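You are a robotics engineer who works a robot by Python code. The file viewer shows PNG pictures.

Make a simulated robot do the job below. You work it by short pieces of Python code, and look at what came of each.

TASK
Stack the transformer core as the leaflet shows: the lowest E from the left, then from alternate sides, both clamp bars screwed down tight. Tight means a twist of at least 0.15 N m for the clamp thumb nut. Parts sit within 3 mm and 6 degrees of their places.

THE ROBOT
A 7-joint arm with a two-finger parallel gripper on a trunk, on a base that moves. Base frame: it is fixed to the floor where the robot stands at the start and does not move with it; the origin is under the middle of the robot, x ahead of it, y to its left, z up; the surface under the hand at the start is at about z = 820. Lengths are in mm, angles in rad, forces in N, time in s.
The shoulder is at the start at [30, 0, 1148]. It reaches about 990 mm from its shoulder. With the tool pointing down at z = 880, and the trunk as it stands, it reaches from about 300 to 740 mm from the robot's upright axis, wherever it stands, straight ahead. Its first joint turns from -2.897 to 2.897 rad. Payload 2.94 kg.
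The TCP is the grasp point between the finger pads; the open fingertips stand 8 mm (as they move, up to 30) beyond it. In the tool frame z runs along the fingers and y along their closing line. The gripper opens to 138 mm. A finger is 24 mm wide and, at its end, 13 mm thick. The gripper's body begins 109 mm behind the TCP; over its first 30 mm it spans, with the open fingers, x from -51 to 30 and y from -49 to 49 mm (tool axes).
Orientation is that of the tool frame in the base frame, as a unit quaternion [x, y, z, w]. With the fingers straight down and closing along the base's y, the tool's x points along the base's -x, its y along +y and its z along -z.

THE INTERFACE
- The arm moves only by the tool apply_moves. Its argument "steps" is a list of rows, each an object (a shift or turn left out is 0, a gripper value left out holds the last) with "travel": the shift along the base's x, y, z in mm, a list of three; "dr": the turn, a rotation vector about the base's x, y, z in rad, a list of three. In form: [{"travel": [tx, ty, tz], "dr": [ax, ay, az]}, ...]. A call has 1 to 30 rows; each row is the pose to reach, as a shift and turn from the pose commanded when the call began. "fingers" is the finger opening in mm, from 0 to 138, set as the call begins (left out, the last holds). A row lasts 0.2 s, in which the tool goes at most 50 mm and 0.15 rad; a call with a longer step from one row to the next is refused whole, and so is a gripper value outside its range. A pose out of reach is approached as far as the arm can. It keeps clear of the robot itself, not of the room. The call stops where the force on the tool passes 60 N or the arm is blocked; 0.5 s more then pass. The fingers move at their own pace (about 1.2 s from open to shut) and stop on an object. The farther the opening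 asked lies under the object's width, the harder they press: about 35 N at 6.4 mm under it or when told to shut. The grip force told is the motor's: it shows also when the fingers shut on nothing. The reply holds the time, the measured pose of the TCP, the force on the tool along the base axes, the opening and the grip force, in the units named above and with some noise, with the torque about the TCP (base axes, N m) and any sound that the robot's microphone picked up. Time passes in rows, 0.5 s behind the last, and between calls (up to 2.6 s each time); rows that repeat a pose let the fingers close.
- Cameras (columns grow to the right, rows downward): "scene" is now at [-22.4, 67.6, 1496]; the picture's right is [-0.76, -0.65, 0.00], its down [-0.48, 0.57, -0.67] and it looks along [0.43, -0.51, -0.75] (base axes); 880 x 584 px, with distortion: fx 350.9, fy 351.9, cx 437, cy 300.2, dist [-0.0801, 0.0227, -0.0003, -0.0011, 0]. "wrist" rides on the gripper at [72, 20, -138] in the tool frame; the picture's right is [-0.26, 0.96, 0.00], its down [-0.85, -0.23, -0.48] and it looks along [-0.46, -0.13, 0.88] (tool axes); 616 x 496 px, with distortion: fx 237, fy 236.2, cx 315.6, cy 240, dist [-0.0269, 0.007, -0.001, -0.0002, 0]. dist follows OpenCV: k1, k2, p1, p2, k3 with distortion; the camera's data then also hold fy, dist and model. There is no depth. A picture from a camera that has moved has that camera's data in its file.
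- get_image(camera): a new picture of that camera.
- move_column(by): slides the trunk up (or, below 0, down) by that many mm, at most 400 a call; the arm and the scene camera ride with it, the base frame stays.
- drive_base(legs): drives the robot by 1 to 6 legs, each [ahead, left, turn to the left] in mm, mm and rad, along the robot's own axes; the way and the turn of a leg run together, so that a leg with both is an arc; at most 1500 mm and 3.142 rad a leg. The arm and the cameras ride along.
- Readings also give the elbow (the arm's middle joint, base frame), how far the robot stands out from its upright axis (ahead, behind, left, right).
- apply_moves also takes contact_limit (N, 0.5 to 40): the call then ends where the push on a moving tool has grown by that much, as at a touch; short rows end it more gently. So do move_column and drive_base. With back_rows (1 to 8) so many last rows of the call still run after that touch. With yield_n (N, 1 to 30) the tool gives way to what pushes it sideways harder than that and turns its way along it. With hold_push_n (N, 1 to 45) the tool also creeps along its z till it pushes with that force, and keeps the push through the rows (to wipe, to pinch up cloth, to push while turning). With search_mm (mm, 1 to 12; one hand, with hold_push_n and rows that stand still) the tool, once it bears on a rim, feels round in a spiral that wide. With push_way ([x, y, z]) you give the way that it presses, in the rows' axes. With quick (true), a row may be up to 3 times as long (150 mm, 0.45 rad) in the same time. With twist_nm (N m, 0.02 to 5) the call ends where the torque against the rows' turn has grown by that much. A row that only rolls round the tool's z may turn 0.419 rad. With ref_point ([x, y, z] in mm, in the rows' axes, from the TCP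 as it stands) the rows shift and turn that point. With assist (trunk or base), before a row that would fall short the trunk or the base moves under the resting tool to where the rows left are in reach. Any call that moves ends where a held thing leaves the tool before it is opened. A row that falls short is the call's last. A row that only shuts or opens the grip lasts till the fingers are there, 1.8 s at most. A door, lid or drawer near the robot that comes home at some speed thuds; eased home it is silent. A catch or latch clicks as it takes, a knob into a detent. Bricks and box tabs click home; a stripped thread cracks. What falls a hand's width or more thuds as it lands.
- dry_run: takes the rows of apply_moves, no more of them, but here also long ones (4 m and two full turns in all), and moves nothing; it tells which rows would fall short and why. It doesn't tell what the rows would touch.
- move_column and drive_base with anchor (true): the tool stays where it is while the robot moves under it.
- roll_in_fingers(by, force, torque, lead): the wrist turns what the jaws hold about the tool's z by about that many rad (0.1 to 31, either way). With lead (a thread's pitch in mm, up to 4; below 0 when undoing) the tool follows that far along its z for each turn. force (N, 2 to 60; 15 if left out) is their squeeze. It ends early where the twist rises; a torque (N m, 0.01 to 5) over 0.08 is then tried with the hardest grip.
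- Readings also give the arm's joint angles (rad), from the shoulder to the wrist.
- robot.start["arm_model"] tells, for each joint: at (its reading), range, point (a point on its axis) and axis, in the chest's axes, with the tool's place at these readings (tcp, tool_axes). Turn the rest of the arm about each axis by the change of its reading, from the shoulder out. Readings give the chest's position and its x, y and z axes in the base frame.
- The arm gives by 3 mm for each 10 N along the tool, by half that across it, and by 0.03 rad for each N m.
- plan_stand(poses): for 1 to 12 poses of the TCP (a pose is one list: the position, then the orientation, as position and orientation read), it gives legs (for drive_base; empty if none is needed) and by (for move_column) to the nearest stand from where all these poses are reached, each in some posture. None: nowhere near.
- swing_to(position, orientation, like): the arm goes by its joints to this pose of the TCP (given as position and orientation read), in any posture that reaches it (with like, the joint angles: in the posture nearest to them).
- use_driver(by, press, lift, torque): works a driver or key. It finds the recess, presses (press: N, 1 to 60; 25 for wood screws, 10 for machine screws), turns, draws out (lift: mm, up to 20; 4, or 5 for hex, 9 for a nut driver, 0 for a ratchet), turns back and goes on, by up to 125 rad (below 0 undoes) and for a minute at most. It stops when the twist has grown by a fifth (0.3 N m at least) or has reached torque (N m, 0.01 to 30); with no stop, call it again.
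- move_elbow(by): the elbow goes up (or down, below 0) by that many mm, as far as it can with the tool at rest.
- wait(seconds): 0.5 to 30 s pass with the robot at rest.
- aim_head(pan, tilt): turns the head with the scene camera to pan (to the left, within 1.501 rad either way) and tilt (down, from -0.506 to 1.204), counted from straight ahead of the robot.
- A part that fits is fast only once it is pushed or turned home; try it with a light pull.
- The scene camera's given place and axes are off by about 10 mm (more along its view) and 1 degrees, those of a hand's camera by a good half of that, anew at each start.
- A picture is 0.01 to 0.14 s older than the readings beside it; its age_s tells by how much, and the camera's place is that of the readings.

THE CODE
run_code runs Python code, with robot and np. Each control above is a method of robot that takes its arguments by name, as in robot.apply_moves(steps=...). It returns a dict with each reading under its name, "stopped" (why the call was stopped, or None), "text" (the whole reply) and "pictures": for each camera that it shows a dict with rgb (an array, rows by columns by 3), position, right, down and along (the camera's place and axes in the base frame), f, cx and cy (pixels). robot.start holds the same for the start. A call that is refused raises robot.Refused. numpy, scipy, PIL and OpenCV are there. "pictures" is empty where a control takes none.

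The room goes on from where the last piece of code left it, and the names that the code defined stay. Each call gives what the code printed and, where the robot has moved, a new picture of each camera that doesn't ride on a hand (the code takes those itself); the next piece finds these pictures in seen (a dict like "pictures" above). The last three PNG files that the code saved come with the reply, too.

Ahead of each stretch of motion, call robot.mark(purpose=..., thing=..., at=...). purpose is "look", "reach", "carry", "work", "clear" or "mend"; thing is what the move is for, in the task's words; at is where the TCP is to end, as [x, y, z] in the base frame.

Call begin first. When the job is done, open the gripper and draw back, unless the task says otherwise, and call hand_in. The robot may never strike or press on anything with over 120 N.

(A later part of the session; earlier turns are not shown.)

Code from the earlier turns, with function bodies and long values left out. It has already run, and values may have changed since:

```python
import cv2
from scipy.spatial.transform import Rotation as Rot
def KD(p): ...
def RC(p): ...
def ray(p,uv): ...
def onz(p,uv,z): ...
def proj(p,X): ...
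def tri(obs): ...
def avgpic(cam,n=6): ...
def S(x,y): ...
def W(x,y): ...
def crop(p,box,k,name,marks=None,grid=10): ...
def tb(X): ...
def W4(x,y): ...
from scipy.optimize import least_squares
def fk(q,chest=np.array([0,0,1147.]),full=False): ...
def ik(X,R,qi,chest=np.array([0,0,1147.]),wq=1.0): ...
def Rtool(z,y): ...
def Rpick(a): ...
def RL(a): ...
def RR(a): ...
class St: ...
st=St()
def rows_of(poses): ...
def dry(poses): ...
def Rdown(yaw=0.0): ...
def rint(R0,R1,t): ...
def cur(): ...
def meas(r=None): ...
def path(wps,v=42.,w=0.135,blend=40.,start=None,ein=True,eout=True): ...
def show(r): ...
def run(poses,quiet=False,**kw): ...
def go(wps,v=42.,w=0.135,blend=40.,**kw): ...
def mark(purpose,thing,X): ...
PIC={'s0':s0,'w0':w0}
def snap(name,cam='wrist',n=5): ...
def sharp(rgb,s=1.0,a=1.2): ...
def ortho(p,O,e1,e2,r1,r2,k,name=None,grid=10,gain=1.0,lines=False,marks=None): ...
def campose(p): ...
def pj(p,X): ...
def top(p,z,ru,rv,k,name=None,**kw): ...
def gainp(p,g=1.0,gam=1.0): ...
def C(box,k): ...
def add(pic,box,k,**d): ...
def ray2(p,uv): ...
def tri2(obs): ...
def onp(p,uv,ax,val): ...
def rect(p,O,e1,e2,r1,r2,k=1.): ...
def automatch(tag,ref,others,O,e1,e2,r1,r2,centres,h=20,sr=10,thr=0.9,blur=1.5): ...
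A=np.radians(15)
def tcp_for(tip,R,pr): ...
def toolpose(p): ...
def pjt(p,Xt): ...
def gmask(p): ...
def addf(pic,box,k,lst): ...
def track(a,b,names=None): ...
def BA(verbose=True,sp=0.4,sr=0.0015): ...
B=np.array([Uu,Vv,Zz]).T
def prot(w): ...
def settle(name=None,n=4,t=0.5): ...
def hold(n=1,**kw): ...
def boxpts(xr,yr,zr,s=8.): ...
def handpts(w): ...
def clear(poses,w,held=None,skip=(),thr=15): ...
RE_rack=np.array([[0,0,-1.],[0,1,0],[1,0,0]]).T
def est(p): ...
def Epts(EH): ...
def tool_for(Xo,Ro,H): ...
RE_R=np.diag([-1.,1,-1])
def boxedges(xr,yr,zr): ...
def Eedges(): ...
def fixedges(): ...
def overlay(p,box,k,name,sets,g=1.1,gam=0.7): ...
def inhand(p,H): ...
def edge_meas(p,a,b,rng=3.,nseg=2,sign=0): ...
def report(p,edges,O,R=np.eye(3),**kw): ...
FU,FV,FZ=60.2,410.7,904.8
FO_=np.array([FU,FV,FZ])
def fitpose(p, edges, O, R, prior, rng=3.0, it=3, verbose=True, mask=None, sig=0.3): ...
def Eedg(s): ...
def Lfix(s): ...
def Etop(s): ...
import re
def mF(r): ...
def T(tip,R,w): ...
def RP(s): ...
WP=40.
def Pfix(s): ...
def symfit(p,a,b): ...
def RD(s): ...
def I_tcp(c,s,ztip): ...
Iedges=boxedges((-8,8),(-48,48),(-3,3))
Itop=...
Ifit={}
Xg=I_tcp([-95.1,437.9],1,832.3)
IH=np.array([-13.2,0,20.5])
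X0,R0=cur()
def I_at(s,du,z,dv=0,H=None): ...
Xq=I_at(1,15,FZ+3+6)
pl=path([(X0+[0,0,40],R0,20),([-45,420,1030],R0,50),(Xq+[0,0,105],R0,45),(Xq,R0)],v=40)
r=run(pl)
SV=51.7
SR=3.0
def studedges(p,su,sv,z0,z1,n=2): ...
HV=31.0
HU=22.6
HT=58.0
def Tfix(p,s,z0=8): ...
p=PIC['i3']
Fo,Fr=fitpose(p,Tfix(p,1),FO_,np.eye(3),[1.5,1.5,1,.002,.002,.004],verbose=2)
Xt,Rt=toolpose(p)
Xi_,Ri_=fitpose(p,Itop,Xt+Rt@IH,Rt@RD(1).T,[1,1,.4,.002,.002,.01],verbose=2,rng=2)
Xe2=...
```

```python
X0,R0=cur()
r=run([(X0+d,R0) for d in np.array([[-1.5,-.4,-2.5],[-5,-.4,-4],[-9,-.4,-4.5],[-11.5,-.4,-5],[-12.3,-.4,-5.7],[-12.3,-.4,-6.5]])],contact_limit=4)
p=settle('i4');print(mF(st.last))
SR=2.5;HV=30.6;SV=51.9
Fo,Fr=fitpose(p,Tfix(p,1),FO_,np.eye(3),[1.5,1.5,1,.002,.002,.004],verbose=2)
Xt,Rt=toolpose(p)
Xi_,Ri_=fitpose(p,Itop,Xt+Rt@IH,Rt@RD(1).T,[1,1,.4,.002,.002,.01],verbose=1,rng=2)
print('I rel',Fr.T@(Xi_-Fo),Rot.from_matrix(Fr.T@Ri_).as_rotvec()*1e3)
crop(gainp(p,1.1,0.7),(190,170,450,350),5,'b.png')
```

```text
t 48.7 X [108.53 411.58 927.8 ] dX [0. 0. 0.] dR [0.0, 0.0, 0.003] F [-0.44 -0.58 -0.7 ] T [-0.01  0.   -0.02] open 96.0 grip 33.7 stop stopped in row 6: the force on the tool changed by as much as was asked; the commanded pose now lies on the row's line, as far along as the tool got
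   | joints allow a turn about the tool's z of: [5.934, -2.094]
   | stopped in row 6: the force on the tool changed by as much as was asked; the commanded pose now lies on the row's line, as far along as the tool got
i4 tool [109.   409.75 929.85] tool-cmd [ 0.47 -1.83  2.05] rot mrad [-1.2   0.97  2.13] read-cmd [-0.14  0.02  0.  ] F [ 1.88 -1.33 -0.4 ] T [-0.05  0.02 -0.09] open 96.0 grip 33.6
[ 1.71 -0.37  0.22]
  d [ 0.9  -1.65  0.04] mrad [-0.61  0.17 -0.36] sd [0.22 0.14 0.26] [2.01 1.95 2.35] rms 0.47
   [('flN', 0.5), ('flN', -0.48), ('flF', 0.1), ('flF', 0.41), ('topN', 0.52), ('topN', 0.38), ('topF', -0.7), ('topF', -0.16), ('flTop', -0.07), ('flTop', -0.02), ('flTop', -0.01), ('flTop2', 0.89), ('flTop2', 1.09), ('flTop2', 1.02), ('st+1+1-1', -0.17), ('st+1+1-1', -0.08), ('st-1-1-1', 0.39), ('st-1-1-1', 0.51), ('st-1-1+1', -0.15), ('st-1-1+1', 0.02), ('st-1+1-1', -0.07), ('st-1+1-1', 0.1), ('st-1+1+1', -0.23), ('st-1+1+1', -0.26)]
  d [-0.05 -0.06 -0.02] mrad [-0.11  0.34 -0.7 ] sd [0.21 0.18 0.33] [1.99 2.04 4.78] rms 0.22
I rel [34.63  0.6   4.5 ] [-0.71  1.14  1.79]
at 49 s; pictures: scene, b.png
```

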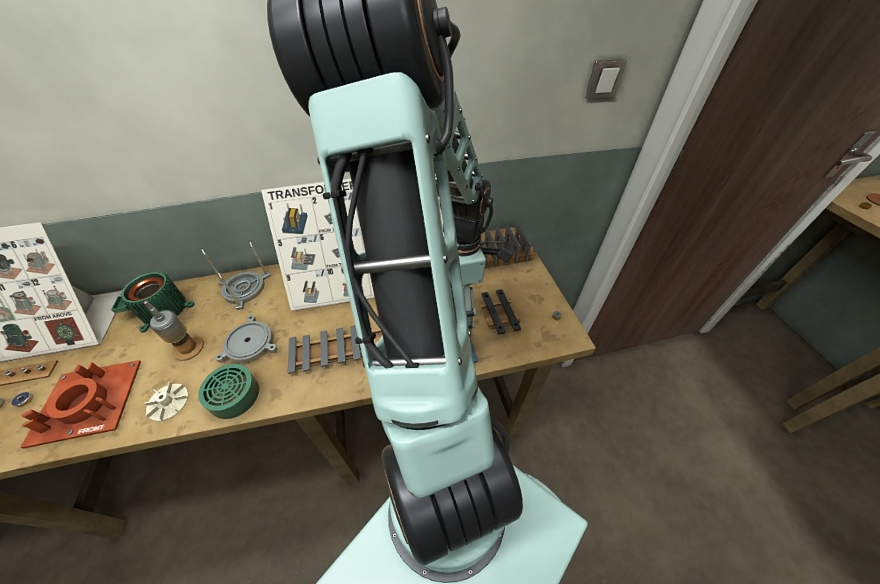

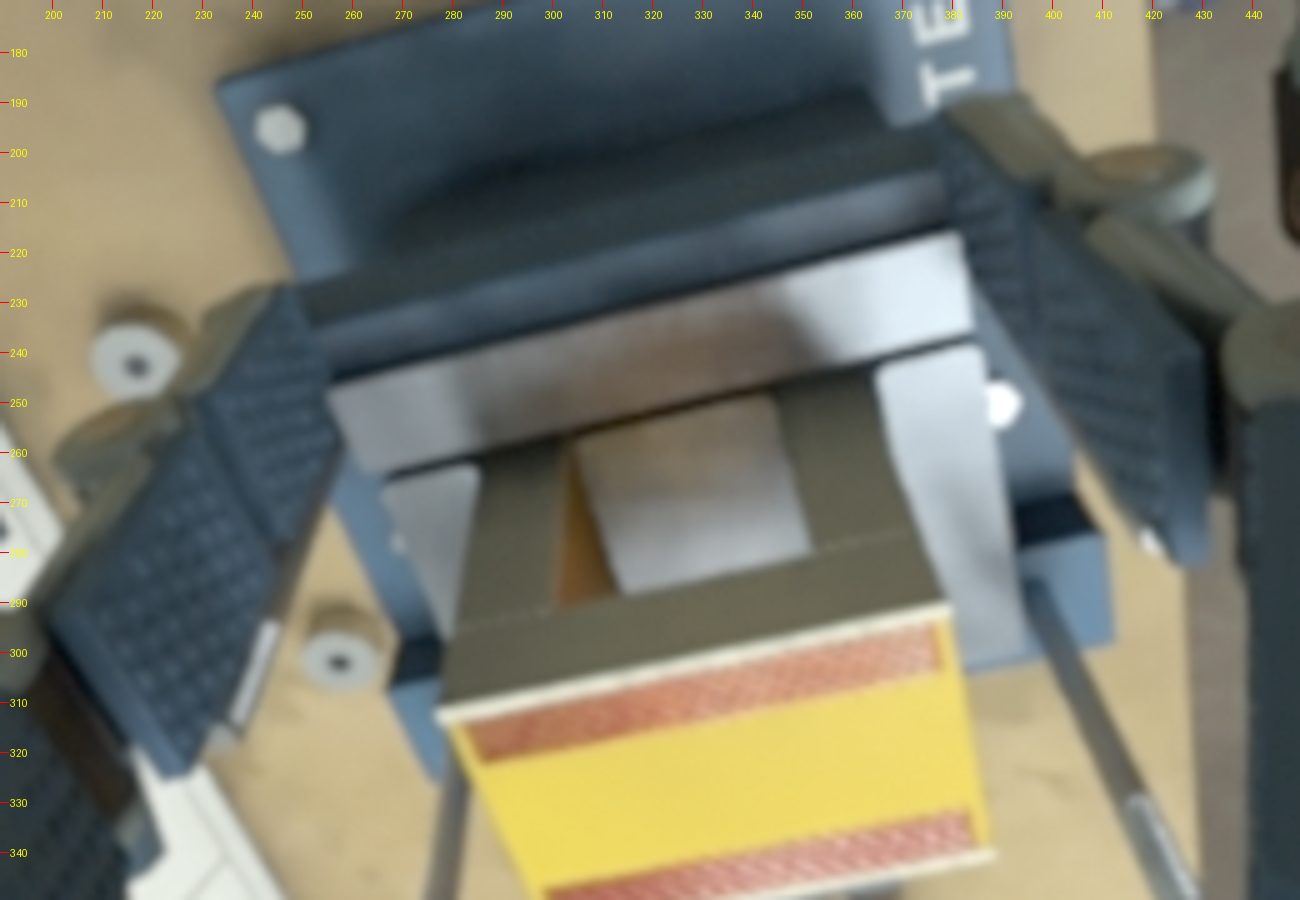

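```python
DM=dict(HU=22.8,HV=30.8,HT=58.,WV=16.8,WT=44.,SU=32.,SV=51.9,SR=2.5,SO=50.,SE=66.,tw=16.,li=32.,ew=48.)
def stud_e(p,D,su,sv,z0,z1,n=2,ks=(-1,1)):
    o,_=campose(p);c=np.array([D['SU']*su,D['SV']*sv,0.]);d=(o-FO_-c)[:2];L=np.linalg.norm(d);d/=L;t=np.array([-d[1],d[0]]);al=D['SR']/L
    return [('st%+d%+d%+d'%(su,sv,k),(*(c[:2]+D['SR']*(d*al+k*t*np.sqrt(1-al*al))),z0),(*(c[:2]+D['SR']*(d*al+k*t*np.sqrt(1-al*al))),z1),{'n':n}) for k in ks]
def edgesets(name,D):
    p=PIC[name];HU,HV,HT,WV,WT,SO,SE=[D[k] for k in ['HU','HV','HT','WV','WT','SO','SE']]
    V=lambda nm,u,v,z0,z1,n=2:(nm,(u,v,z0),(u,v,z1),{'n':n})
    if name in('l6','l7'):
        return [V('flN',-HU,-HV,28,55),V('flF',-HU,HV,22,55),V('winN',-HU,-WV,24,40),V('winF',-HU,WV,10,40),V('winF2',HU,WV,12,30),('winTop',(-HU,-12,WT),(-HU,12,WT)),('flTop',(-HU,-28,HT),(-HU,28,HT)),V('shEnd',-SO,-SE,-2,-13,1),('shTop',(-SO,-64,0),(-SO,-54,0),{'n':1})]+stud_e(p,D,-1,-1,8,40)+stud_e(p,D,-1,1,18,40)+stud_e(p,D,1,-1,12,40)
    if name in('i3','i4'):
        return [V('flN',HU,-HV,12,55),V('flF',HU,HV,12,55),V('winN',HU,-WV,12,40),V('winF',HU,WV,12,40),('winTop',(HU,-12,WT),(HU,12,WT)),('flTop',(HU,-27,HT),(HU,27,HT)),('flTop2',(-HU,-20,HT),(-HU,27,HT)),('shL',(-SO,-63,0),(-SO,-56,0),{'n':1}),('shLe',(-46,-SE,0),(-28,-SE,0),{'n':1}),('shLe2',(-46,SE,0),(-28,SE,0),{'n':1})]+stud_e(p,D,-1,-1,14,42)+stud_e(p,D,-1,1,24,42)+(stud_e(p,D,1,1,22,42) if name=='i3' else [])
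    if name=='l1':
        return [V('flN',-HU,-HV,4,44),V('flF',-HU,HV,6,42),V('winF',-HU,WV,4,40),V('winF2',HU,WV,6,40),('winTop',(-HU,-12,WT),(-HU,12,WT)),('shelfOut',(-SO,-60,0),(-SO,50,0))]+stud_e(p,D,-1,-1,14,42)
    if name=='l2':
        return [V('flN',-HU,-HV,28,55),V('flN',-HU,-HV,3,12,1),V('winN',-HU,-WV,2,11,1),V('winF',-HU,WV,2,11,1),V('winF',-HU,WV,36,42,1),V('winF2',HU,WV,2,11,1),('winTop',(-HU,-12,WT),(-HU,12,WT)),('flTop',(-HU,-28,HT),(-HU,28,HT)),('shelfOut',(-SO,-60,0),(-SO,0,0))]
    if name=='l3':
        return [V('flN',-HU,-HV,14,55),V('winN',-HU,-WV,14,42),V('winF',-HU,WV,14,42),V('winF2',HU,WV,14,40),('winTop',(-HU,-12,WT),(-HU,12,WT)),('flTop',(-HU,-28,HT),(-HU,28,HT))]
    if name in('l4','l5'):
        return [V('flN',-HU,-HV,12,55),V('winN',-HU,-WV,12,42),V('winF',-HU,WV,20,32,1),V('flF',-HU,HV,20,30,1),('winTop',(-HU,-12,WT),(-HU,8,WT)),('flTop',(-HU,-28,HT),(-HU,20,HT))]+stud_e(p,D,-1,-1,14,42,ks=(1,))
names=['l1','l2','l3','l4','l5','l6','l7','i3','i4']
keys=['HU','HV','HT','WV','WT','SU','SV','SR','SO','SE']
PO={n:np.zeros(6) for n in names}
for n in names:
    o,r=fitpose(PIC[n],edgesets(n,DM),FO_,np.eye(3),[1.5,1.5,1.5,.002,.002,.002],verbose=0);PO[n][:3]=o-FO_
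for it in range(2):
    M=[]
    for n in names:
        o=FO_+PO[n][:3];r=Rot.from_rotvec(PO[n][3:]).as_matrix()
        for ei,e in enumerate(edgesets(n,DM)):
            kw=e[3] if len(e)>3 else {}
            for m in edge_meas(PIC[n],o+r@np.array(e[1],float),o+r@np.array(e[2],float),rng=1.8,nseg=kw.get('n',2)):
                if m['g']>3: M.append((n,ei,m['f'],m['uv'],m['n'],e[0]))
    def f(x,det=False):
        D=dict(DM);D.update(zip(keys,x[:len(keys)]));res=[];pr=[]
        for j,n in enumerate(names):
            d=x[len(keys)+6*j:len(keys)+6*j+6];E=edgesets(n,D);L=[m for m in M if m[0]==n]
            P=np.array([np.array(E[m[1]][1])*(1-m[2])+np.array(E[m[1]][2])*m[2] for m in L])
            res.append(((pj(PIC[n],FO_+d[:3]+P@Rot.from_rotvec(d[3:]/300).as_matrix().T)-np.array([m[3] for m in L]))*np.array([m[4] for m in L])).sum(1));pr.append(np.r_[d[:3]/0.9,d[3:]/0.6])
        if det: return res
        return np.r_[np.concatenate(res)/0.3,np.concatenate(pr),(x[:len(keys)]-np.array([DM[k] for k in keys]))/2]
    s=least_squares(f,np.r_[[DM[k] for k in keys],np.concatenate([np.r_[PO[n][:3],PO[n][3:]*300] for n in names])],loss='soft_l1')
    DM.update(zip(keys,s.x));
    for j,n in enumerate(names): d=s.x[len(keys)+6*j:len(keys)+6*j+6];PO[n]=np.r_[d[:3],d[3:]/300]
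sd=np.sqrt(np.diag(np.linalg.inv(s.jac.T@s.jac)))
print({k:(round(float(DM[k]),2),round(float(sd[i]),2)) for i,k in enumerate(keys)})
for n,res in zip(names,f(s.x,True)):
    p=PIC[n];print(n,PO[n][:3],PO[n][3:]*1e3,'fix by cmd',PO[n][:3]-(toolpose(p)[0]-p['cmd'][0]),'rms %.2f'%np.sqrt((res**2).mean()),[(m[5],round(float(e),1)) for m,e in zip([m for m in M if m[0]==n],res) if abs(e)>.6])
```

```text
{'HU': (21.88, 0.17), 'HV': (30.8, 0.09), 'HT': (58.85, 0.2), 'WV': (16.26, 0.07), 'WT': (44.17, 0.19), 'SU': (31.84, 0.17), 'SV': (51.61, 0.11), 'SR': (2.66, 0.05), 'SO': (49.09, 0.37), 'SE': (65.31, 0.18)}
l1 [0.34 0.25 0.16] [-0.01 -0.12  0.43] fix by cmd [ 0.5   0.82 -0.49] rms 0.51 [('flN', -0.6), ('st-1-1+1', 1.3), ('st-1-1+1', 1.0)]
l2 [-0.37 -2.31 -0.29] [ 0.55 -0.27  0.95] fix by cmd [-0.19  0.08 -0.27] rms 0.36 [('winF2', 1.2)]
l3 [-0.75 -0.3   0.28] [-0.02 -0.09  1.62] fix by cmd [-1.27  0.27 -1.43] rms 0.24 []
l4 [1.48 0.15 0.11] [ 0.    0.07 -0.31] fix by cmd [ 0.74 -0.17 -0.27] rms 0.31 [('st-1-1+1', 0.9)]
l5 [ 0.5  -0.15 -1.38] [0.28 0.01 0.01] fix by cmd [ 0.46 -0.4  -0.26] rms 0.61 [('st-1-1+1', 1.4), ('st-1-1+1', -1.6)]
l6 [ 0.07 -0.5  -1.95] [ 0.71 -0.27  3.95] fix by cmd [-0.   -0.22 -0.3 ] rms 0.43 [('st-1-1-1', 1.6), ('st-1-1+1', -0.8), ('st-1+1-1', -0.8)]
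l7 [ 0.18 -1.26 -1.49] [ 0.25 -0.21  0.57] fix by cmd [ 0.04 -0.35 -0.78] rms 0.48 [('winF2', 0.9), ('winF2', -0.7), ('st-1+1-1', -0.9), ('st-1+1-1', 1.5), ('st+1-1-1', 0.8), ('st+1-1-1', 0.8)]
i3 [ 0.46 -1.38 -0.16] [ 0.92  3.92 -0.8 ] fix by cmd [ 1.29 -0.8   0.07] rms 0.53 [('flN', -1.0), ('flF', 0.7), ('flTop', -1.7), ('flTop', -1.6)]
i4 [ 1.46 -1.81  0.74] [ 0.54  5.53 -0.5 ] fix by cmd [ 0.99  0.03 -1.31] rms 0.54 [('flN', -1.2), ('flTop', -1.6), ('flTop', -1.5)]
at 49 s; pictures: none, as the robot has not moved
```

```python
EU={1:179.3,2:211.1,3:242.9,4:275.0,5:307.1,6:338.8,7:370.0};EV=660.3;ETOP=889.0
def E_grasp(n,d): return tcp_for([EU[n],EV,ETOP-d],Rpick(A),prot(6))
def leave_I_to_E(s,n,d,thing):
    X0,R0=cur()
    X1=X0+[s*16,0,78]
    mark('clear','I bar',X1)
    pl=[(X0,R0)]+path([(X0+[s*5,0,8],R0,6),(X1,R0)],v=34)
    r=run(pl,fingers=105)
    if r['stopped']: return r
    Xg=E_grasp(n,d)
    if s>0: wps=[(Xg+[-15,-110,125],rint(R0,Rpick(A),0.8),60),(Xg+[0,-8,55],Rpick(A),25),(Xg+[0,0,22],Rpick(A))]
    else: wps=[([40,430,1060],rint(R0,Rpick(A),0.3),50),(Xg+[-15,-110,135],rint(R0,Rpick(A),0.85),60),(Xg+[0,-8,55],Rpick(A),25),(Xg+[0,0,22],Rpick(A))]
    pl=path(wps,eout=True)
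    clear(pl,40,thr=15)
    pl+=[(Xg+[0,0,dz],Rpick(A)) for dz in (12,4,0)]
    mark('reach',thing,Xg)
    return run(pl,fingers=17)
r=leave_I_to_E(1,2,11,'second E')
p=settle('g2a');print(r['joint angles'])
crop(gainp(p,1.2,0.6),(210,110,430,330),4,'a.png')
```

```text
t 51.0 X [ 124.43  409.43 1005.6 ] dX [-0.09 -2.15 -0.2 ] dR [0.0, 0.0, 0.002] F [-0.26 -0.32 -0.2 ] T [-0.01  0.04  0.01] open 105.4 grip 0.1 stop None
   | joints allow a turn about the tool's z of: [5.934, -1.047]
clear: {'rack': (6.4, 15, 'hand')} 16 rows
t 55.2 X [210.87 652.11 906.2 ] dX [-0.23 -1.1   1.74] dR [-0.004, 0.0, -0.002] F [ 0.68  0.76 -0.2 ] T [-0.03  0.   -0.01] open 17.2 grip 0.1 stop None
   | joints allow a turn about the tool's z of: [4.014, -3.142]
g2a tool [210.78 652.89 906.17] tool-cmd [-0.32 -0.32  1.71] rot mrad [-1.24  1.91 -0.17] read-cmd [-0.27 -0.88  1.34] F [-0.12  0.16  0.1 ] T [-0.03  0.02  0.01] open 17.2 grip 0.0
[0.648, 1.002, -0.682, 1.311, 0.892, 0.885, -0.909]
at 56 s; pictures: scene, a.png
```

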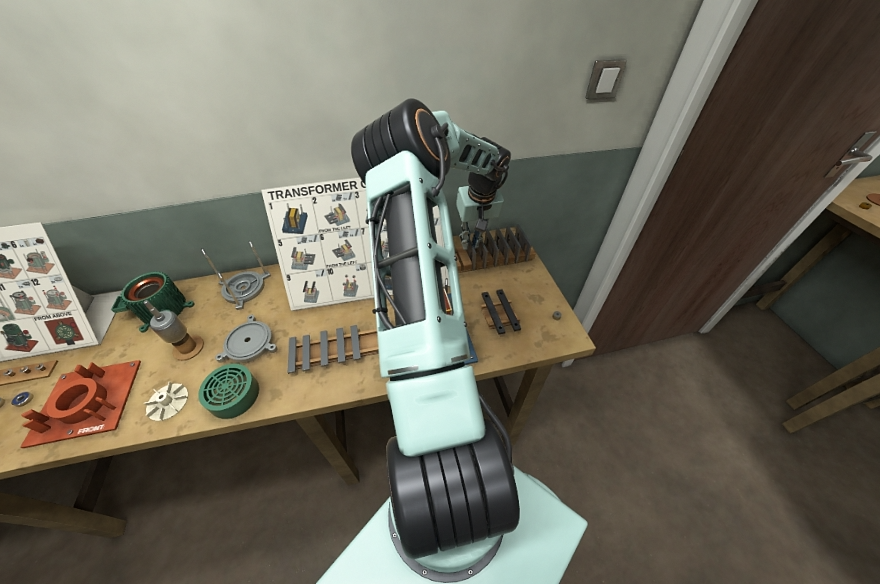

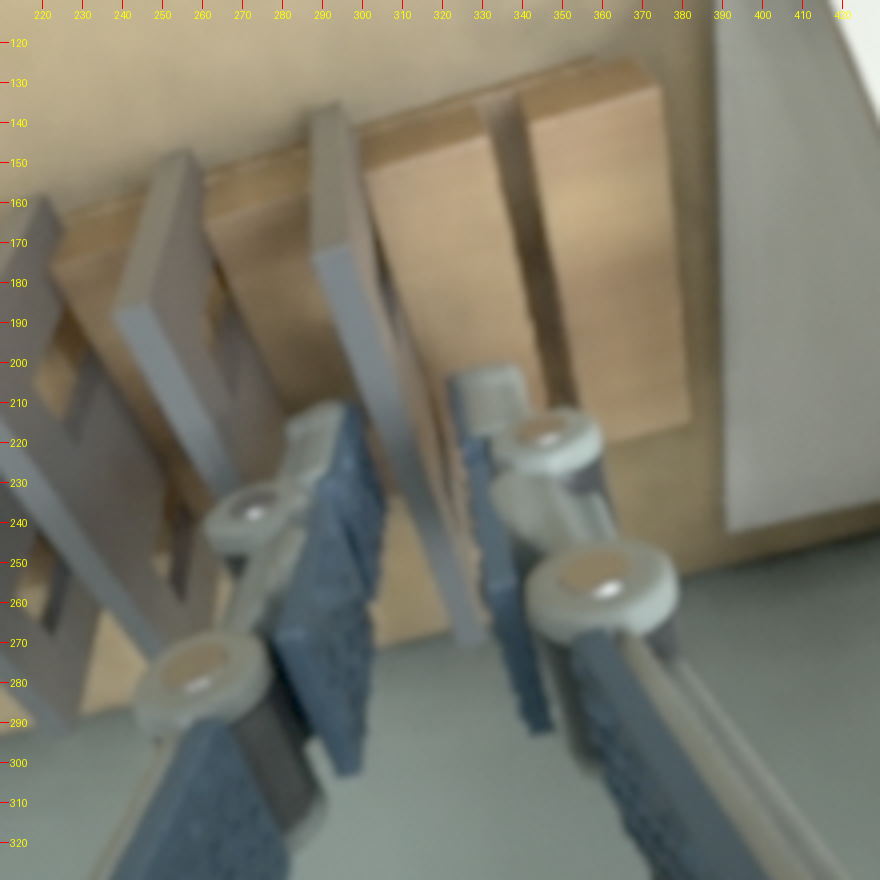

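```python
Erack=[('f',(0,-48,-2),(0,-48,2),{'n':1}),('b',(0,48,-2),(0,48,2),{'n':1,'g':2}),('s1',(0,-44,3),(0,-14,3)),('s1b',(0,25,3),(0,44,3),{'n':1}),('s2',(0,-44,-3),(0,-14,-3),{'g':2}),('sideA',(4,-48,3),(58,-48,3))]
def measE(p,n):
    X,R=fitpose(p,Erack,np.array([EU[n],EV,ETOP]),RE_rack,[1.5,1.5,1.2,.002,.02,.01],verbose=1,rng=2)
    Xt,Rt=toolpose(p);print('  E-tool',X-Xt)
    return X-Xt,Rt
dE,Rt=measE(PIC['g2a'],2)
r=hold(1,fingers=0)
def mkEH(dE,Rt):
    h=Rt.T@dE;h[1]=0.0
    return (h,Rpick(A).T@RE_rack)
EH=mkEH(dE,Rt);print(EH[0], 'depth',(Rpick(A)@(np.array([0,0,prot(6)])-EH[0]))[2])
def E_to_side(s,Xi,Ri):
    X0=cur()[0]
    pl=[(X0+[0,0,dz],Rpick(A)) for dz in (5,16,34)]
    if s<0: wps=[(X0+[0,0,66],Rpick(A),22),([X0[0]-15,545,1035],Rpick(A),60),([50,430,1075],Rot.from_rotvec([0,-0.85,0]).as_matrix()@Rpick(A),70),(Xi+[-12,0,max(40,1000-Xi[2])],Ri,40),(Xi,Ri)]
    else: wps=[(X0+[0,0,66],Rpick(A),22),([X0[0]+5,560,1000],Rot.from_rotvec([0,0.2,0]).as_matrix()@Rpick(A),60),([230,440,1010],Rot.from_rotvec([0,1.1,0]).as_matrix()@Rpick(A),60),(Xi+[18,0,30],Ri,25),(Xi,Ri)]
    return pl+path(wps,v=38,w=0.12,start=pl[-1])
Xi,Ri=tool_for([FU+64+40,FV,FZ+22],RE_R,EH);print(Xi)
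pl=E_to_side(1,Xi,Ri);clear(pl[3:],6,Epts(EH),thr=30);r=dry(pl)
```

```text
d [0.92 0.35 1.02] mrad [0.19 2.16 1.31] sd [0.16 0.4  0.6 ] [1.99 6.22 3.68] rms 0.11
  E-tool [  1.24   7.76 -16.15]
t 56.4 X [211.11 652.29 905.8 ] dX [ 0.01 -0.92  1.34] dR [-0.004, 0.0, -0.002] F [0.4 0.3 0.3] T [-0.   -0.03  0.04] open 6.1 grip 34.2 stop None
   | mean force: [0.07, -0.31, -0.02]
   | joints allow a turn about the tool's z of: [4.014, -3.142]
[-3.34  0.   17.6 ] depth -10.317155027738437
[180.34 402.92 926.8 ]
clear: {'table': (28.5, 0, 'held'), 'shelf': (22.8, 17, 'held'), 'coil': (18.3, 17, 'held'), 'rack': (0.0, 0, 'held'), 'stud+1-1': (5.9, 17, 'held'), 'stud+1+1': (6.0, 17, 'held')} 18 rows
every row is in reach
at 56 s; pictures: scene
```

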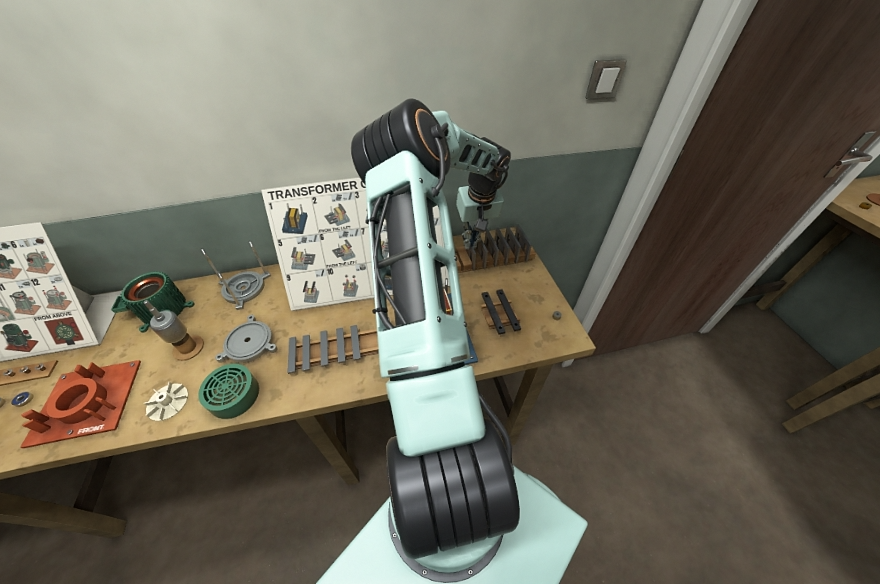

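```python
mark('carry','second E',Xi)
r=run(pl);print(r['joint angles'],r['elbow'])
p=settle('r1')
def Sfix(p,s,zlo=8,excl=None):
    D=DM;HU,HV,HT,WV,WT,SO=[D[k] for k in ['HU','HV','HT','WV','WT','SO']]
    V=lambda nm,u,v,z0,z1,n=2:(nm,(u,v,z0),(u,v,z1),{'n':n})
    return [V('flN',HU*s,-HV,zlo,56,5),V('winN',HU*s,-WV,zlo,42,4),V('winF',HU*s,WV,zlo,42,4),('winTop',(HU*s,-12,WT),(HU*s,12,WT)),('flTop',(HU*s,-28,HT),(HU*s,28,HT),{'n':3}),('shelfOut',(SO*s,-60,0),(SO*s,-20,0))]
def handmask(p,H,pad=3):
    m=np.ones((496,616),np.uint8);Xe,Re=inhand(p,H)
    uv=pj(p,Xe+boxpts((0,64),(-48,48),(-3,3),8)@Re.T);hull=cv2.convexHull(uv.astype(np.float32)).astype(np.int32)
    cv2.fillPoly(m,[hull],0);cv2.fillPoly(m,[np.array([(286,208),(335,198),(352,215),(352,300),(270,300),(268,235)])],0)
    return cv2.erode(m,np.ones((2*pad+1,2*pad+1),np.uint8))
def sidecheck(p,s,zlo=8,name='a.png'):
    Fo,Fr=fitpose(p,Sfix(p,s,zlo),FO_+(toolpose(p)[0]-p['cmd'][0]),np.eye(3),[.6,1.5,1.5,.002,.002,.002],verbose=1,mask=handmask(p,EH))
    Xe,Re=inhand(p,EH)
    ed=Eedg(1)+[('tong',(62.5,-15.8,-2.5),(62.5,-15.8,0),{'n':1}),('tip',(62.5,-48,-2),(62.5,-48,2),{'n':1})]
    Xe2,Re2=fitpose(p,ed,Xe,Re,[.3,.7,.5,.006,.01,.005],verbose=1)
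    print('E origin rel',Fr.T@(Xe2-Fo),'tip',Fr.T@(Xe2+Re2@[64,0,0]-Fo),' unfitted',Xe-Fo,Xe+Re@[64,0,0]-Fo)
    overlay(p,(240,100,380,240),8,name,[(Fo+(fixedges()-FO_)@Fr.T,(255,0,0)),(Xe2+Eedges()@Re2.T,(0,255,0))])
sidecheck(p,1)
crop(gainp(p,1.1,0.7),(0,0,616,496),2,'b.png',grid=20)
```

```text
t 61.1 X [178.8  401.48 928.7 ] dX [-1.54 -1.43  1.9 ] dR [-0.002, -0.006, 0.004] F [ 0.32 -0.26 -2.2 ] T [-0.04 -0.12  0.  ] open 6.1 grip 34.3 stop None
   | joints allow a turn about the tool's z of: [4.189, -2.793]
[1.7, 1.278, 0.11, 1.365, 0.84, 1.836, -1.131] [-12.1, -353.0, 1222.5]
r1 tool [177.94 402.28 929.03] tool-cmd [-2.4  -0.63  2.23] rot mrad [-0.24 -6.45  3.37] read-cmd [-1.6  -1.35  1.6 ] F [-0.22  0.46 -2.4 ] T [-0.02 -0.08  0.02] open 6.1 grip 34.0
  d [ 0.72  0.7  -2.4 ] mrad [ 0.61  0.23 -0.3 ] sd [0.7  0.35 0.15] [2.05 2.   2.03] rms 0.36
  d [ 0.05  0.07 -0.13] mrad [-1.62 -6.95  0.14] sd [0.3  0.2  0.25] [4.55 4.59 3.38] rms 0.37
E origin rel [103.3   -0.64  24.19] tip [39.31 -0.89 23.32]  unfitted [103.26  -0.76  24.3 ] [39.26 -0.97 23.89]
at 62 s; pictures: scene, a.png, b.png
```

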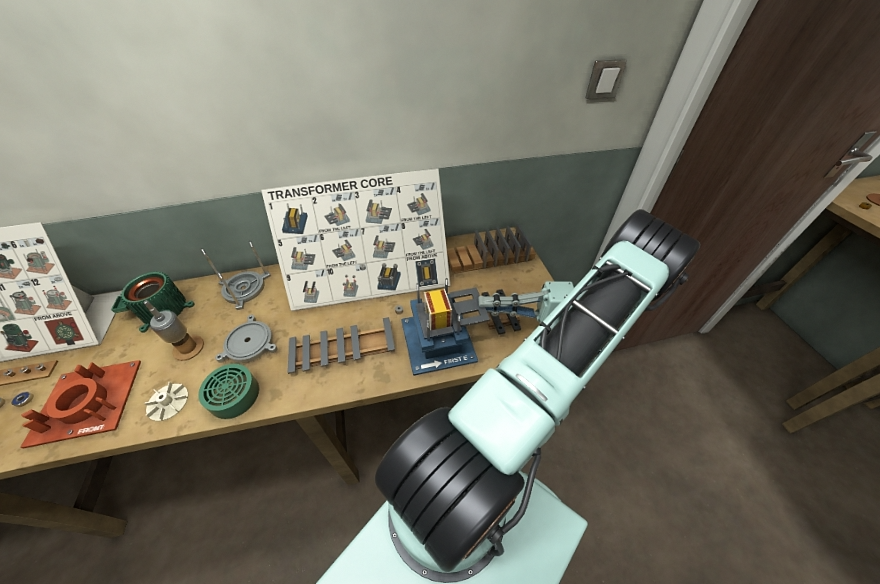

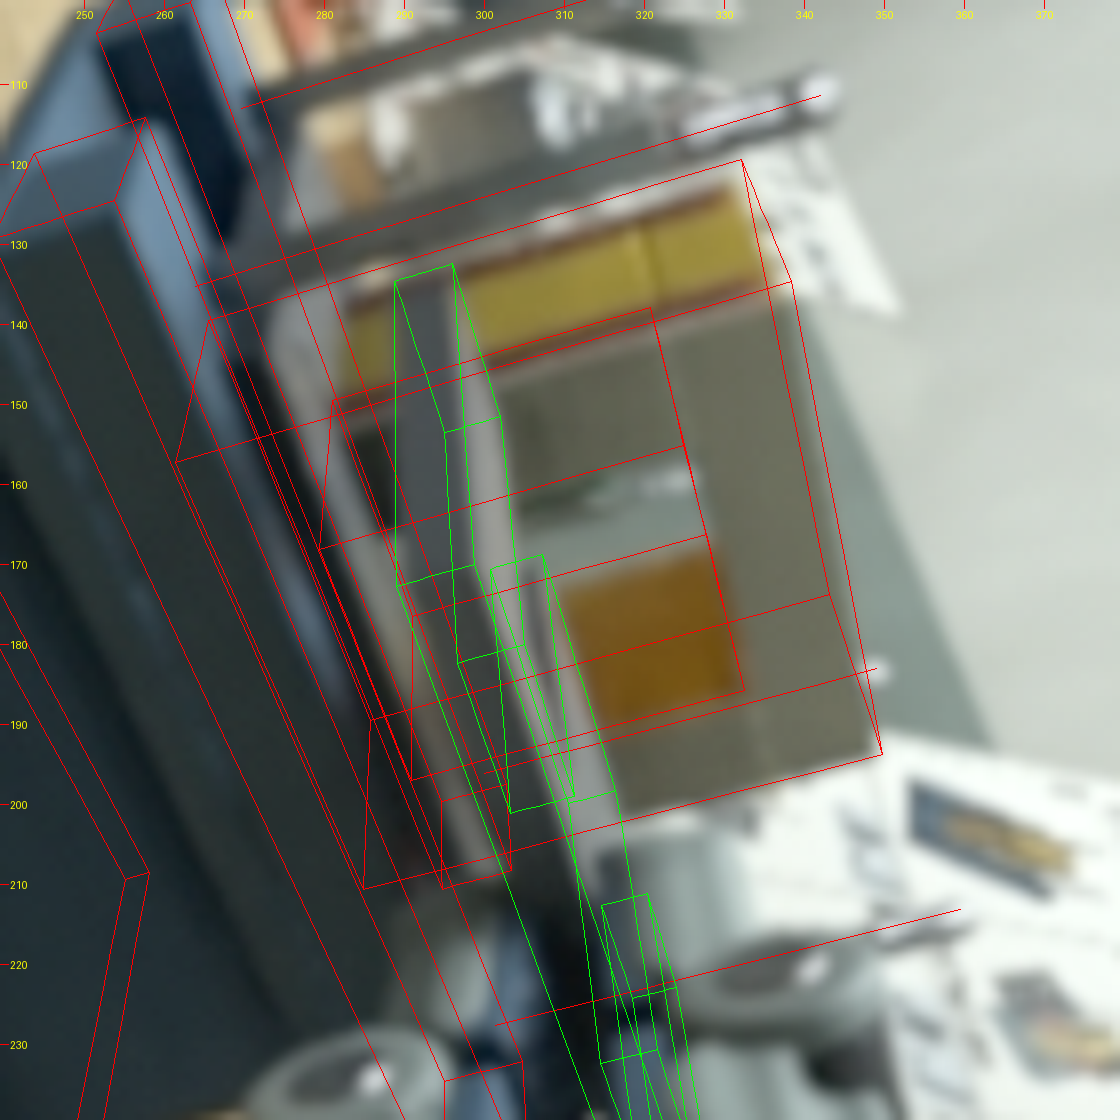

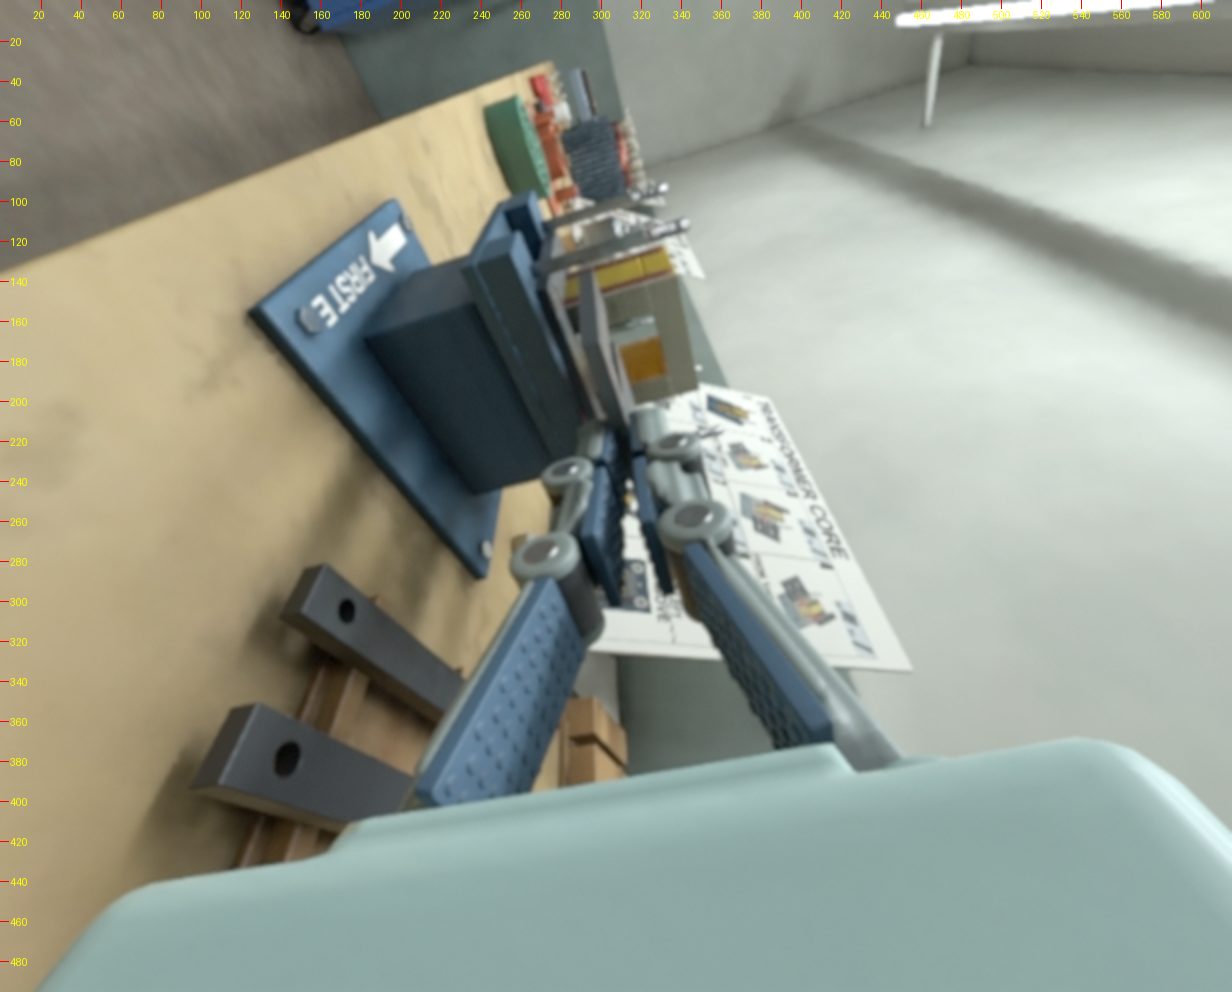

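```python
def insert(s,du,dv,dz,zslack=3.0):
    X0,R0=cur()
    # flat until the tongue is in, then sinking
    us=[2,6,11,15,19,23]+list(np.linspace(23,du,5)[1:])
    drop=max(0,-dz-zslack)
    pl=[]
    for u in us:
        t=np.clip((u-8)/(du-8),0,1)
        pl.append((X0+[-s*u,dv,-drop*t**1.5],R0))
    r=run(pl,contact_limit=6)
    if r['stopped']: return r
    X1=cur()[0];rem=-dz-drop
    return run([(X1+[0,0,-d],R0) for d in np.linspace(0,rem+0.3,4)[1:]],contact_limit=3)
mark('carry','second E',cur()[0]+[-37.3,1.2,-15.2])
r=insert(1,37.3,1.2,-15.2)
p=settle('r2');print(mF(st.last))
sidecheck(p,1,16)
```

```text
t 63.9 X [142.99 402.77 916.3 ] dX [-0.05 -1.35  1.7 ] dR [0.001, 0.003, 0.003] F [ 0.04 -0.72 -2.  ] T [ 0.   -0.1  -0.01] open 6.1 grip 34.5 stop None
   | joints allow a turn about the tool's z of: [4.363, -2.793]
t 65.3 X [141.68 402.53 913.6 ] dX [0. 0. 0.] dR [0.0, 0.006, 0.005] F [-0.34 -0.38  0.4 ] T [ 0.01  0.04 -0.02] open 6.1 grip 34.3 stop stopped in row 3: the force on the tool changed by as much as was asked; the commanded pose now lies on the row's line, as far along as the tool got
   | joints allow a turn about the tool's z of: [4.363, -2.793]
   | stopped in row 3: the force on the tool changed by as much as was asked; the commanded pose now lies on the row's line, as far along as the tool got
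r2 tool [140.5  401.69 915.67] tool-cmd [-1.17 -0.84  2.07] rot mrad [2.51 5.22 3.28] read-cmd [0. 0. 0.] F [-0.32  0.76  1.2 ] T [-0.    0.02 -0.01] open 6.1 grip 34.2
[ 0.05 -0.05  0.81]
  d [-0.38 -0.58 -1.25] mrad [-0.26 -0.86 -0.44] sd [0.54 0.31 0.14] [1.91 2.21 2.06] rms 0.47
  d [ 0.07  0.58 -1.01] mrad [-1.49 20.13 -1.45] sd [0.31 0.21 0.44] [5.96 9.64 3.48] rms 0.55
E origin rel [65.77  0.74  9.09] tip [ 1.79  0.6  10.76]  unfitted [65.69  0.13 10.15] [ 1.69 -0.08 10.49]
at 66 s; pictures: scene, a.png
```

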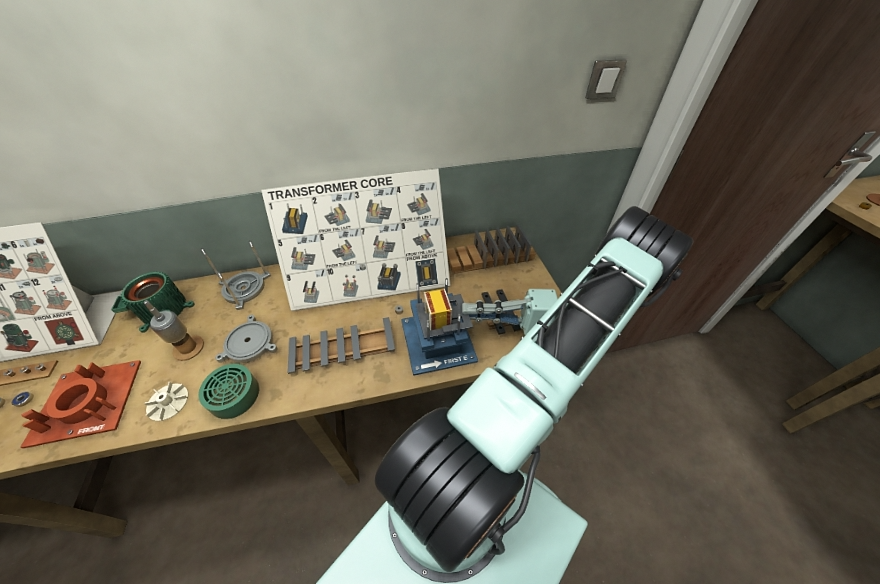

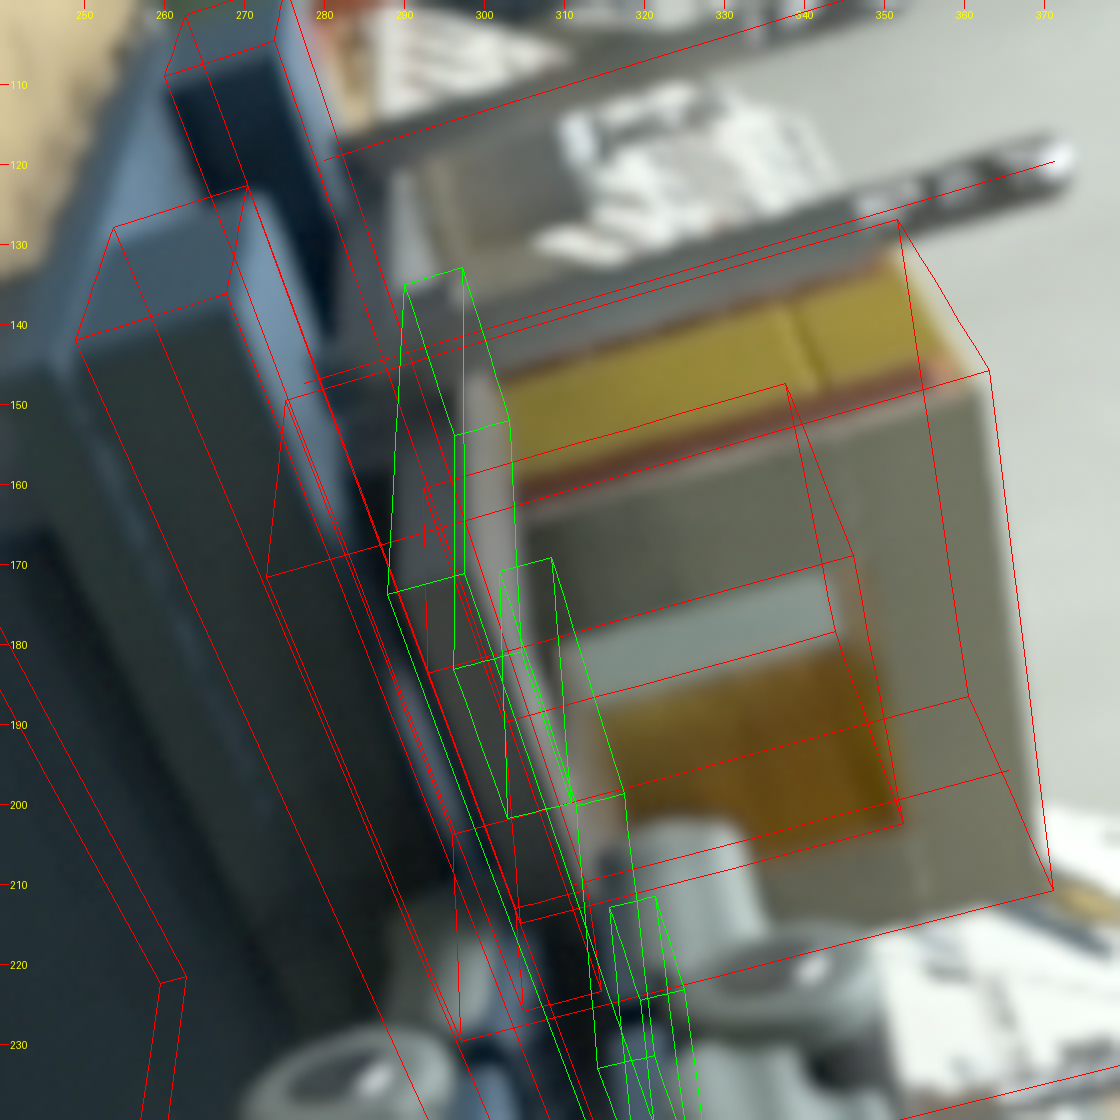

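```python
st.X=B@np.array([142.0,403.1,913.6])
def run(poses,quiet=False,**kw):
    for i in range(0,len(poses),30):
        ch=poses[i:i+30];c0=cur()
        r=robot.apply_moves(steps=rows_of(ch),**kw); st.last=r
        if r['stopped']:
            m=re.search(r'row (\d+)',r['stopped']);Xm,Rm=meas(r)
            if m and "row's line" in r['stopped']:
                k=int(m.group(1))-1;P=[c0]+list(ch);best=None
                for j in range(max(0,k-3),k+1):
                    a,b=np.array(P[j][0],float),np.array(P[j+1][0],float);t=np.clip((Xm-a)@(b-a)/max(1e-9,(b-a)@(b-a)),0,1);q=a+t*(b-a)
                    if best is None or np.linalg.norm(q-Xm)<best[0]: best=(np.linalg.norm(q-Xm),q,rint(P[j][1],P[j+1][1],t))
                st.X=B@best[1];st.R=B@best[2]
            else: st.X=B@Xm;st.R=B@Rm
            show(r); return r
        st.X=B@np.array(ch[-1][0],float); st.R=B@ch[-1][1]
        BIAS.append(meas(r)[0]-cur()[0])
    if not quiet: show(r)
    return r
BIAS=[]
def show(r):
    X,R=meas(r);Xc,Rc=cur()
    print('t %.1f'%r['clock'],'X',X,'dX',X-Xc,'dR',np.round(Rot.from_matrix(R@Rc.T).as_rotvec(),3).tolist(),'F',mF(r),'T',tb(r['torque']),'open',r['opening'],'grip',r['gripper_force'],'STOP '+r['stopped'] if r['stopped'] else '')
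    for l in r['text'].split('\n'):
        if l.split(':')[0] not in ['clock','position','orientation','wrist_force','torque','opening','gripper_force','joint angles','elbow','trunk travel left (down, up)','robot x, y, heading','stands out','chest position','chest axes','head pan, tilt','mean force',"joints allow a turn about the tool's z of"] and not l.startswith('stopped'): print('   |',l)
def pushz(n): return FZ+max(0,n-2)*6+1.5+12
def release_and_roll(s,n,uo,thing):
    X0,R0=cur();zt=pushz(n)
    Xr=X0+[s*21,0,1.5]
    mark('clear',thing,Xr)
    r=run([(X0,R0)]+path([(Xr,R0)],v=12),fingers=13)
    if r['stopped']: return r
    pl=path([T([FU+s*(uo+12),FV-2,max(zt,X0[2])+5],rint(R0,RP(s),0.5),WP)+(10,),T([FU+s*(uo+4),FV,zt],RP(s),WP)],v=30,w=0.145)
    clear(pl,WP,thr=12)
    mark('work',thing,tcp_for([FU+s*40,FV,zt],RP(s),prot(WP)))
    return run(pl,fingers=WP)
def push(s,n,uend=40.):
    return go([T([FU+s*uend,FV,pushz(n)],RP(s),WP)],v=6,contact_limit=8)
r=release_and_roll(1,2,65.5,'second E')
p=settle('r3');print(r['joint angles'])
crop(gainp(p,1.1,0.7),(200,90,440,290),5,'a.png')
```

```text
t 67.4 X [162.62 401.67 916.2 ] dX [-0.38 -1.43  1.1 ] dR [-0.001, -0.003, 0.005] F [-0.38 -0.16  0.4 ] T [ 0.   -0.05  0.01] open 12.9 grip 0.1 
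clear: {} 14 rows
t 70.7 X [160.97 410.33 919.1 ] dX [ 1.28 -0.37  0.8 ] dR [0.001, 0.006, 0.001] F [-0.7  0.1 -0.1] T [ 0.01 -0.01  0.  ] open 39.9 grip 0.1 
r3 tool [158.67 409.97 919.78] tool-cmd [-1.02 -0.73  1.48] rot mrad [ 3.36  3.18 -2.79] read-cmd [ 1.4  -0.53  0.6 ] F [-0.62  0.66  0.3 ] T [-0.04 -0.01  0.03] open 39.9 grip 0.0
[1.656, 1.395, 0.26, 1.141, 0.635, 1.936, 0.564]
at 71 s; pictures: scene, a.png
```

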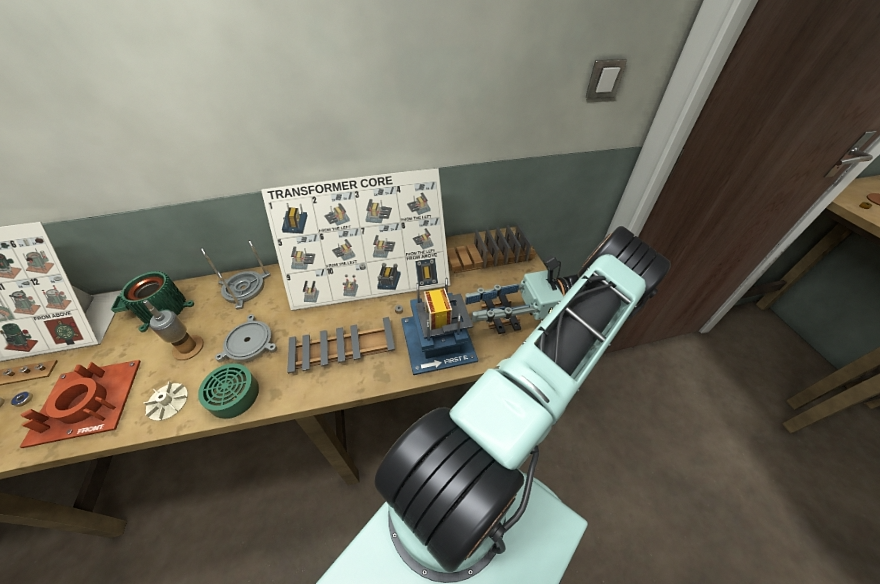

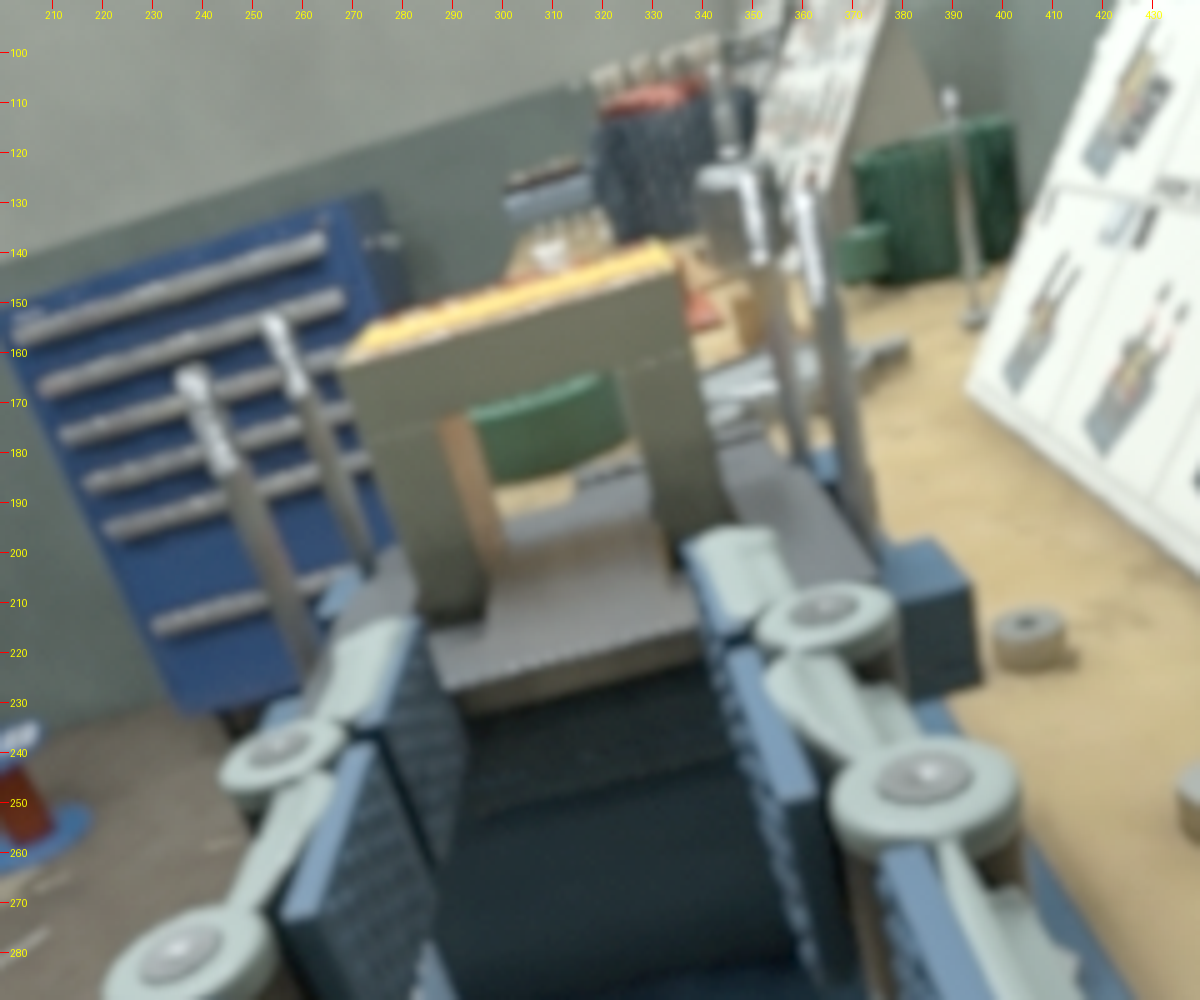

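```python
def Pfix(p,s,zlo=22):
    D=DM;HU,HV,HT,WV,WT,SO,SE=[D[k] for k in ['HU','HV','HT','WV','WT','SO','SE']]
    V=lambda nm,u,v,z0,z1,n=2:(nm,(u,v,z0),(u,v,z1),{'n':n})
    zl=min(zlo,36)
    return [V('flN',HU*s,s*HV,max(zlo,28),56),V('flF',HU*s,-s*HV,zlo,56),V('winF',HU*s,-s*WV,zl,42),('winTop',(HU*s,-12,WT),(HU*s,12,WT)),('flTop',(HU*s,-28,HT),(HU*s,28,HT)),V('shEnd',SO*s,s*SE,-2,-13,1),('shTop',(SO*s,s*64,0),(SO*s,s*55,0),{'n':1})]
def pushcheck(p,s,zlo=22):
    Fo,Fr=fitpose(p,Pfix(p,s,zlo),FO_+(toolpose(p)[0]-p['cmd'][0]),np.eye(3),[.7,1.5,1.5,.002,.002,.002],verbose=1)
    Xt,Rt=toolpose(p);print('  pad bottom corner rel',Xt+Rt@[-11.6,0,30]-Fo,'cmd',p['cmd'][0]+p['cmd'][1]@[-11.6,0,30]-FO_)
    return Fo,Fr
pushcheck(PIC['l6'],-1);pushcheck(PIC['l7'],-1);pushcheck(PIC['r3'],1)
print(np.array(BIAS))
```

```text
d [-0.24 -0.32 -0.25] mrad [ 0.62 -0.22 -0.14] sd [0.47 0.15 0.16] [1.9  2.01 1.98] rms 0.14
  pad bottom corner rel [-68.7   0.3   2.8] cmd [-68.99   0.     2.4 ]
  d [ 0.05 -0.35 -0.79] mrad [ 0.02 -0.07  0.12] sd [0.35 0.12 0.14] [1.73 1.99 1.96] rms 0.09
  pad bottom corner rel [-40.     0.42   2.61] cmd [-39.99   0.     1.7 ]
  d [ 1.04  0.11 -1.21] mrad [-0.1   0.19 -0.08] sd [0.62 0.16 0.25] [1.85 2.01 1.98] rms 0.20
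  pad bottom corner rel [68.42  0.02  3.21] cmd [69.49  0.    1.9 ]
[[-0.38 -1.43  1.1 ]
 [ 1.28 -0.37  0.8 ]]
at 71 s; pictures: none, as the robot has not moved
```

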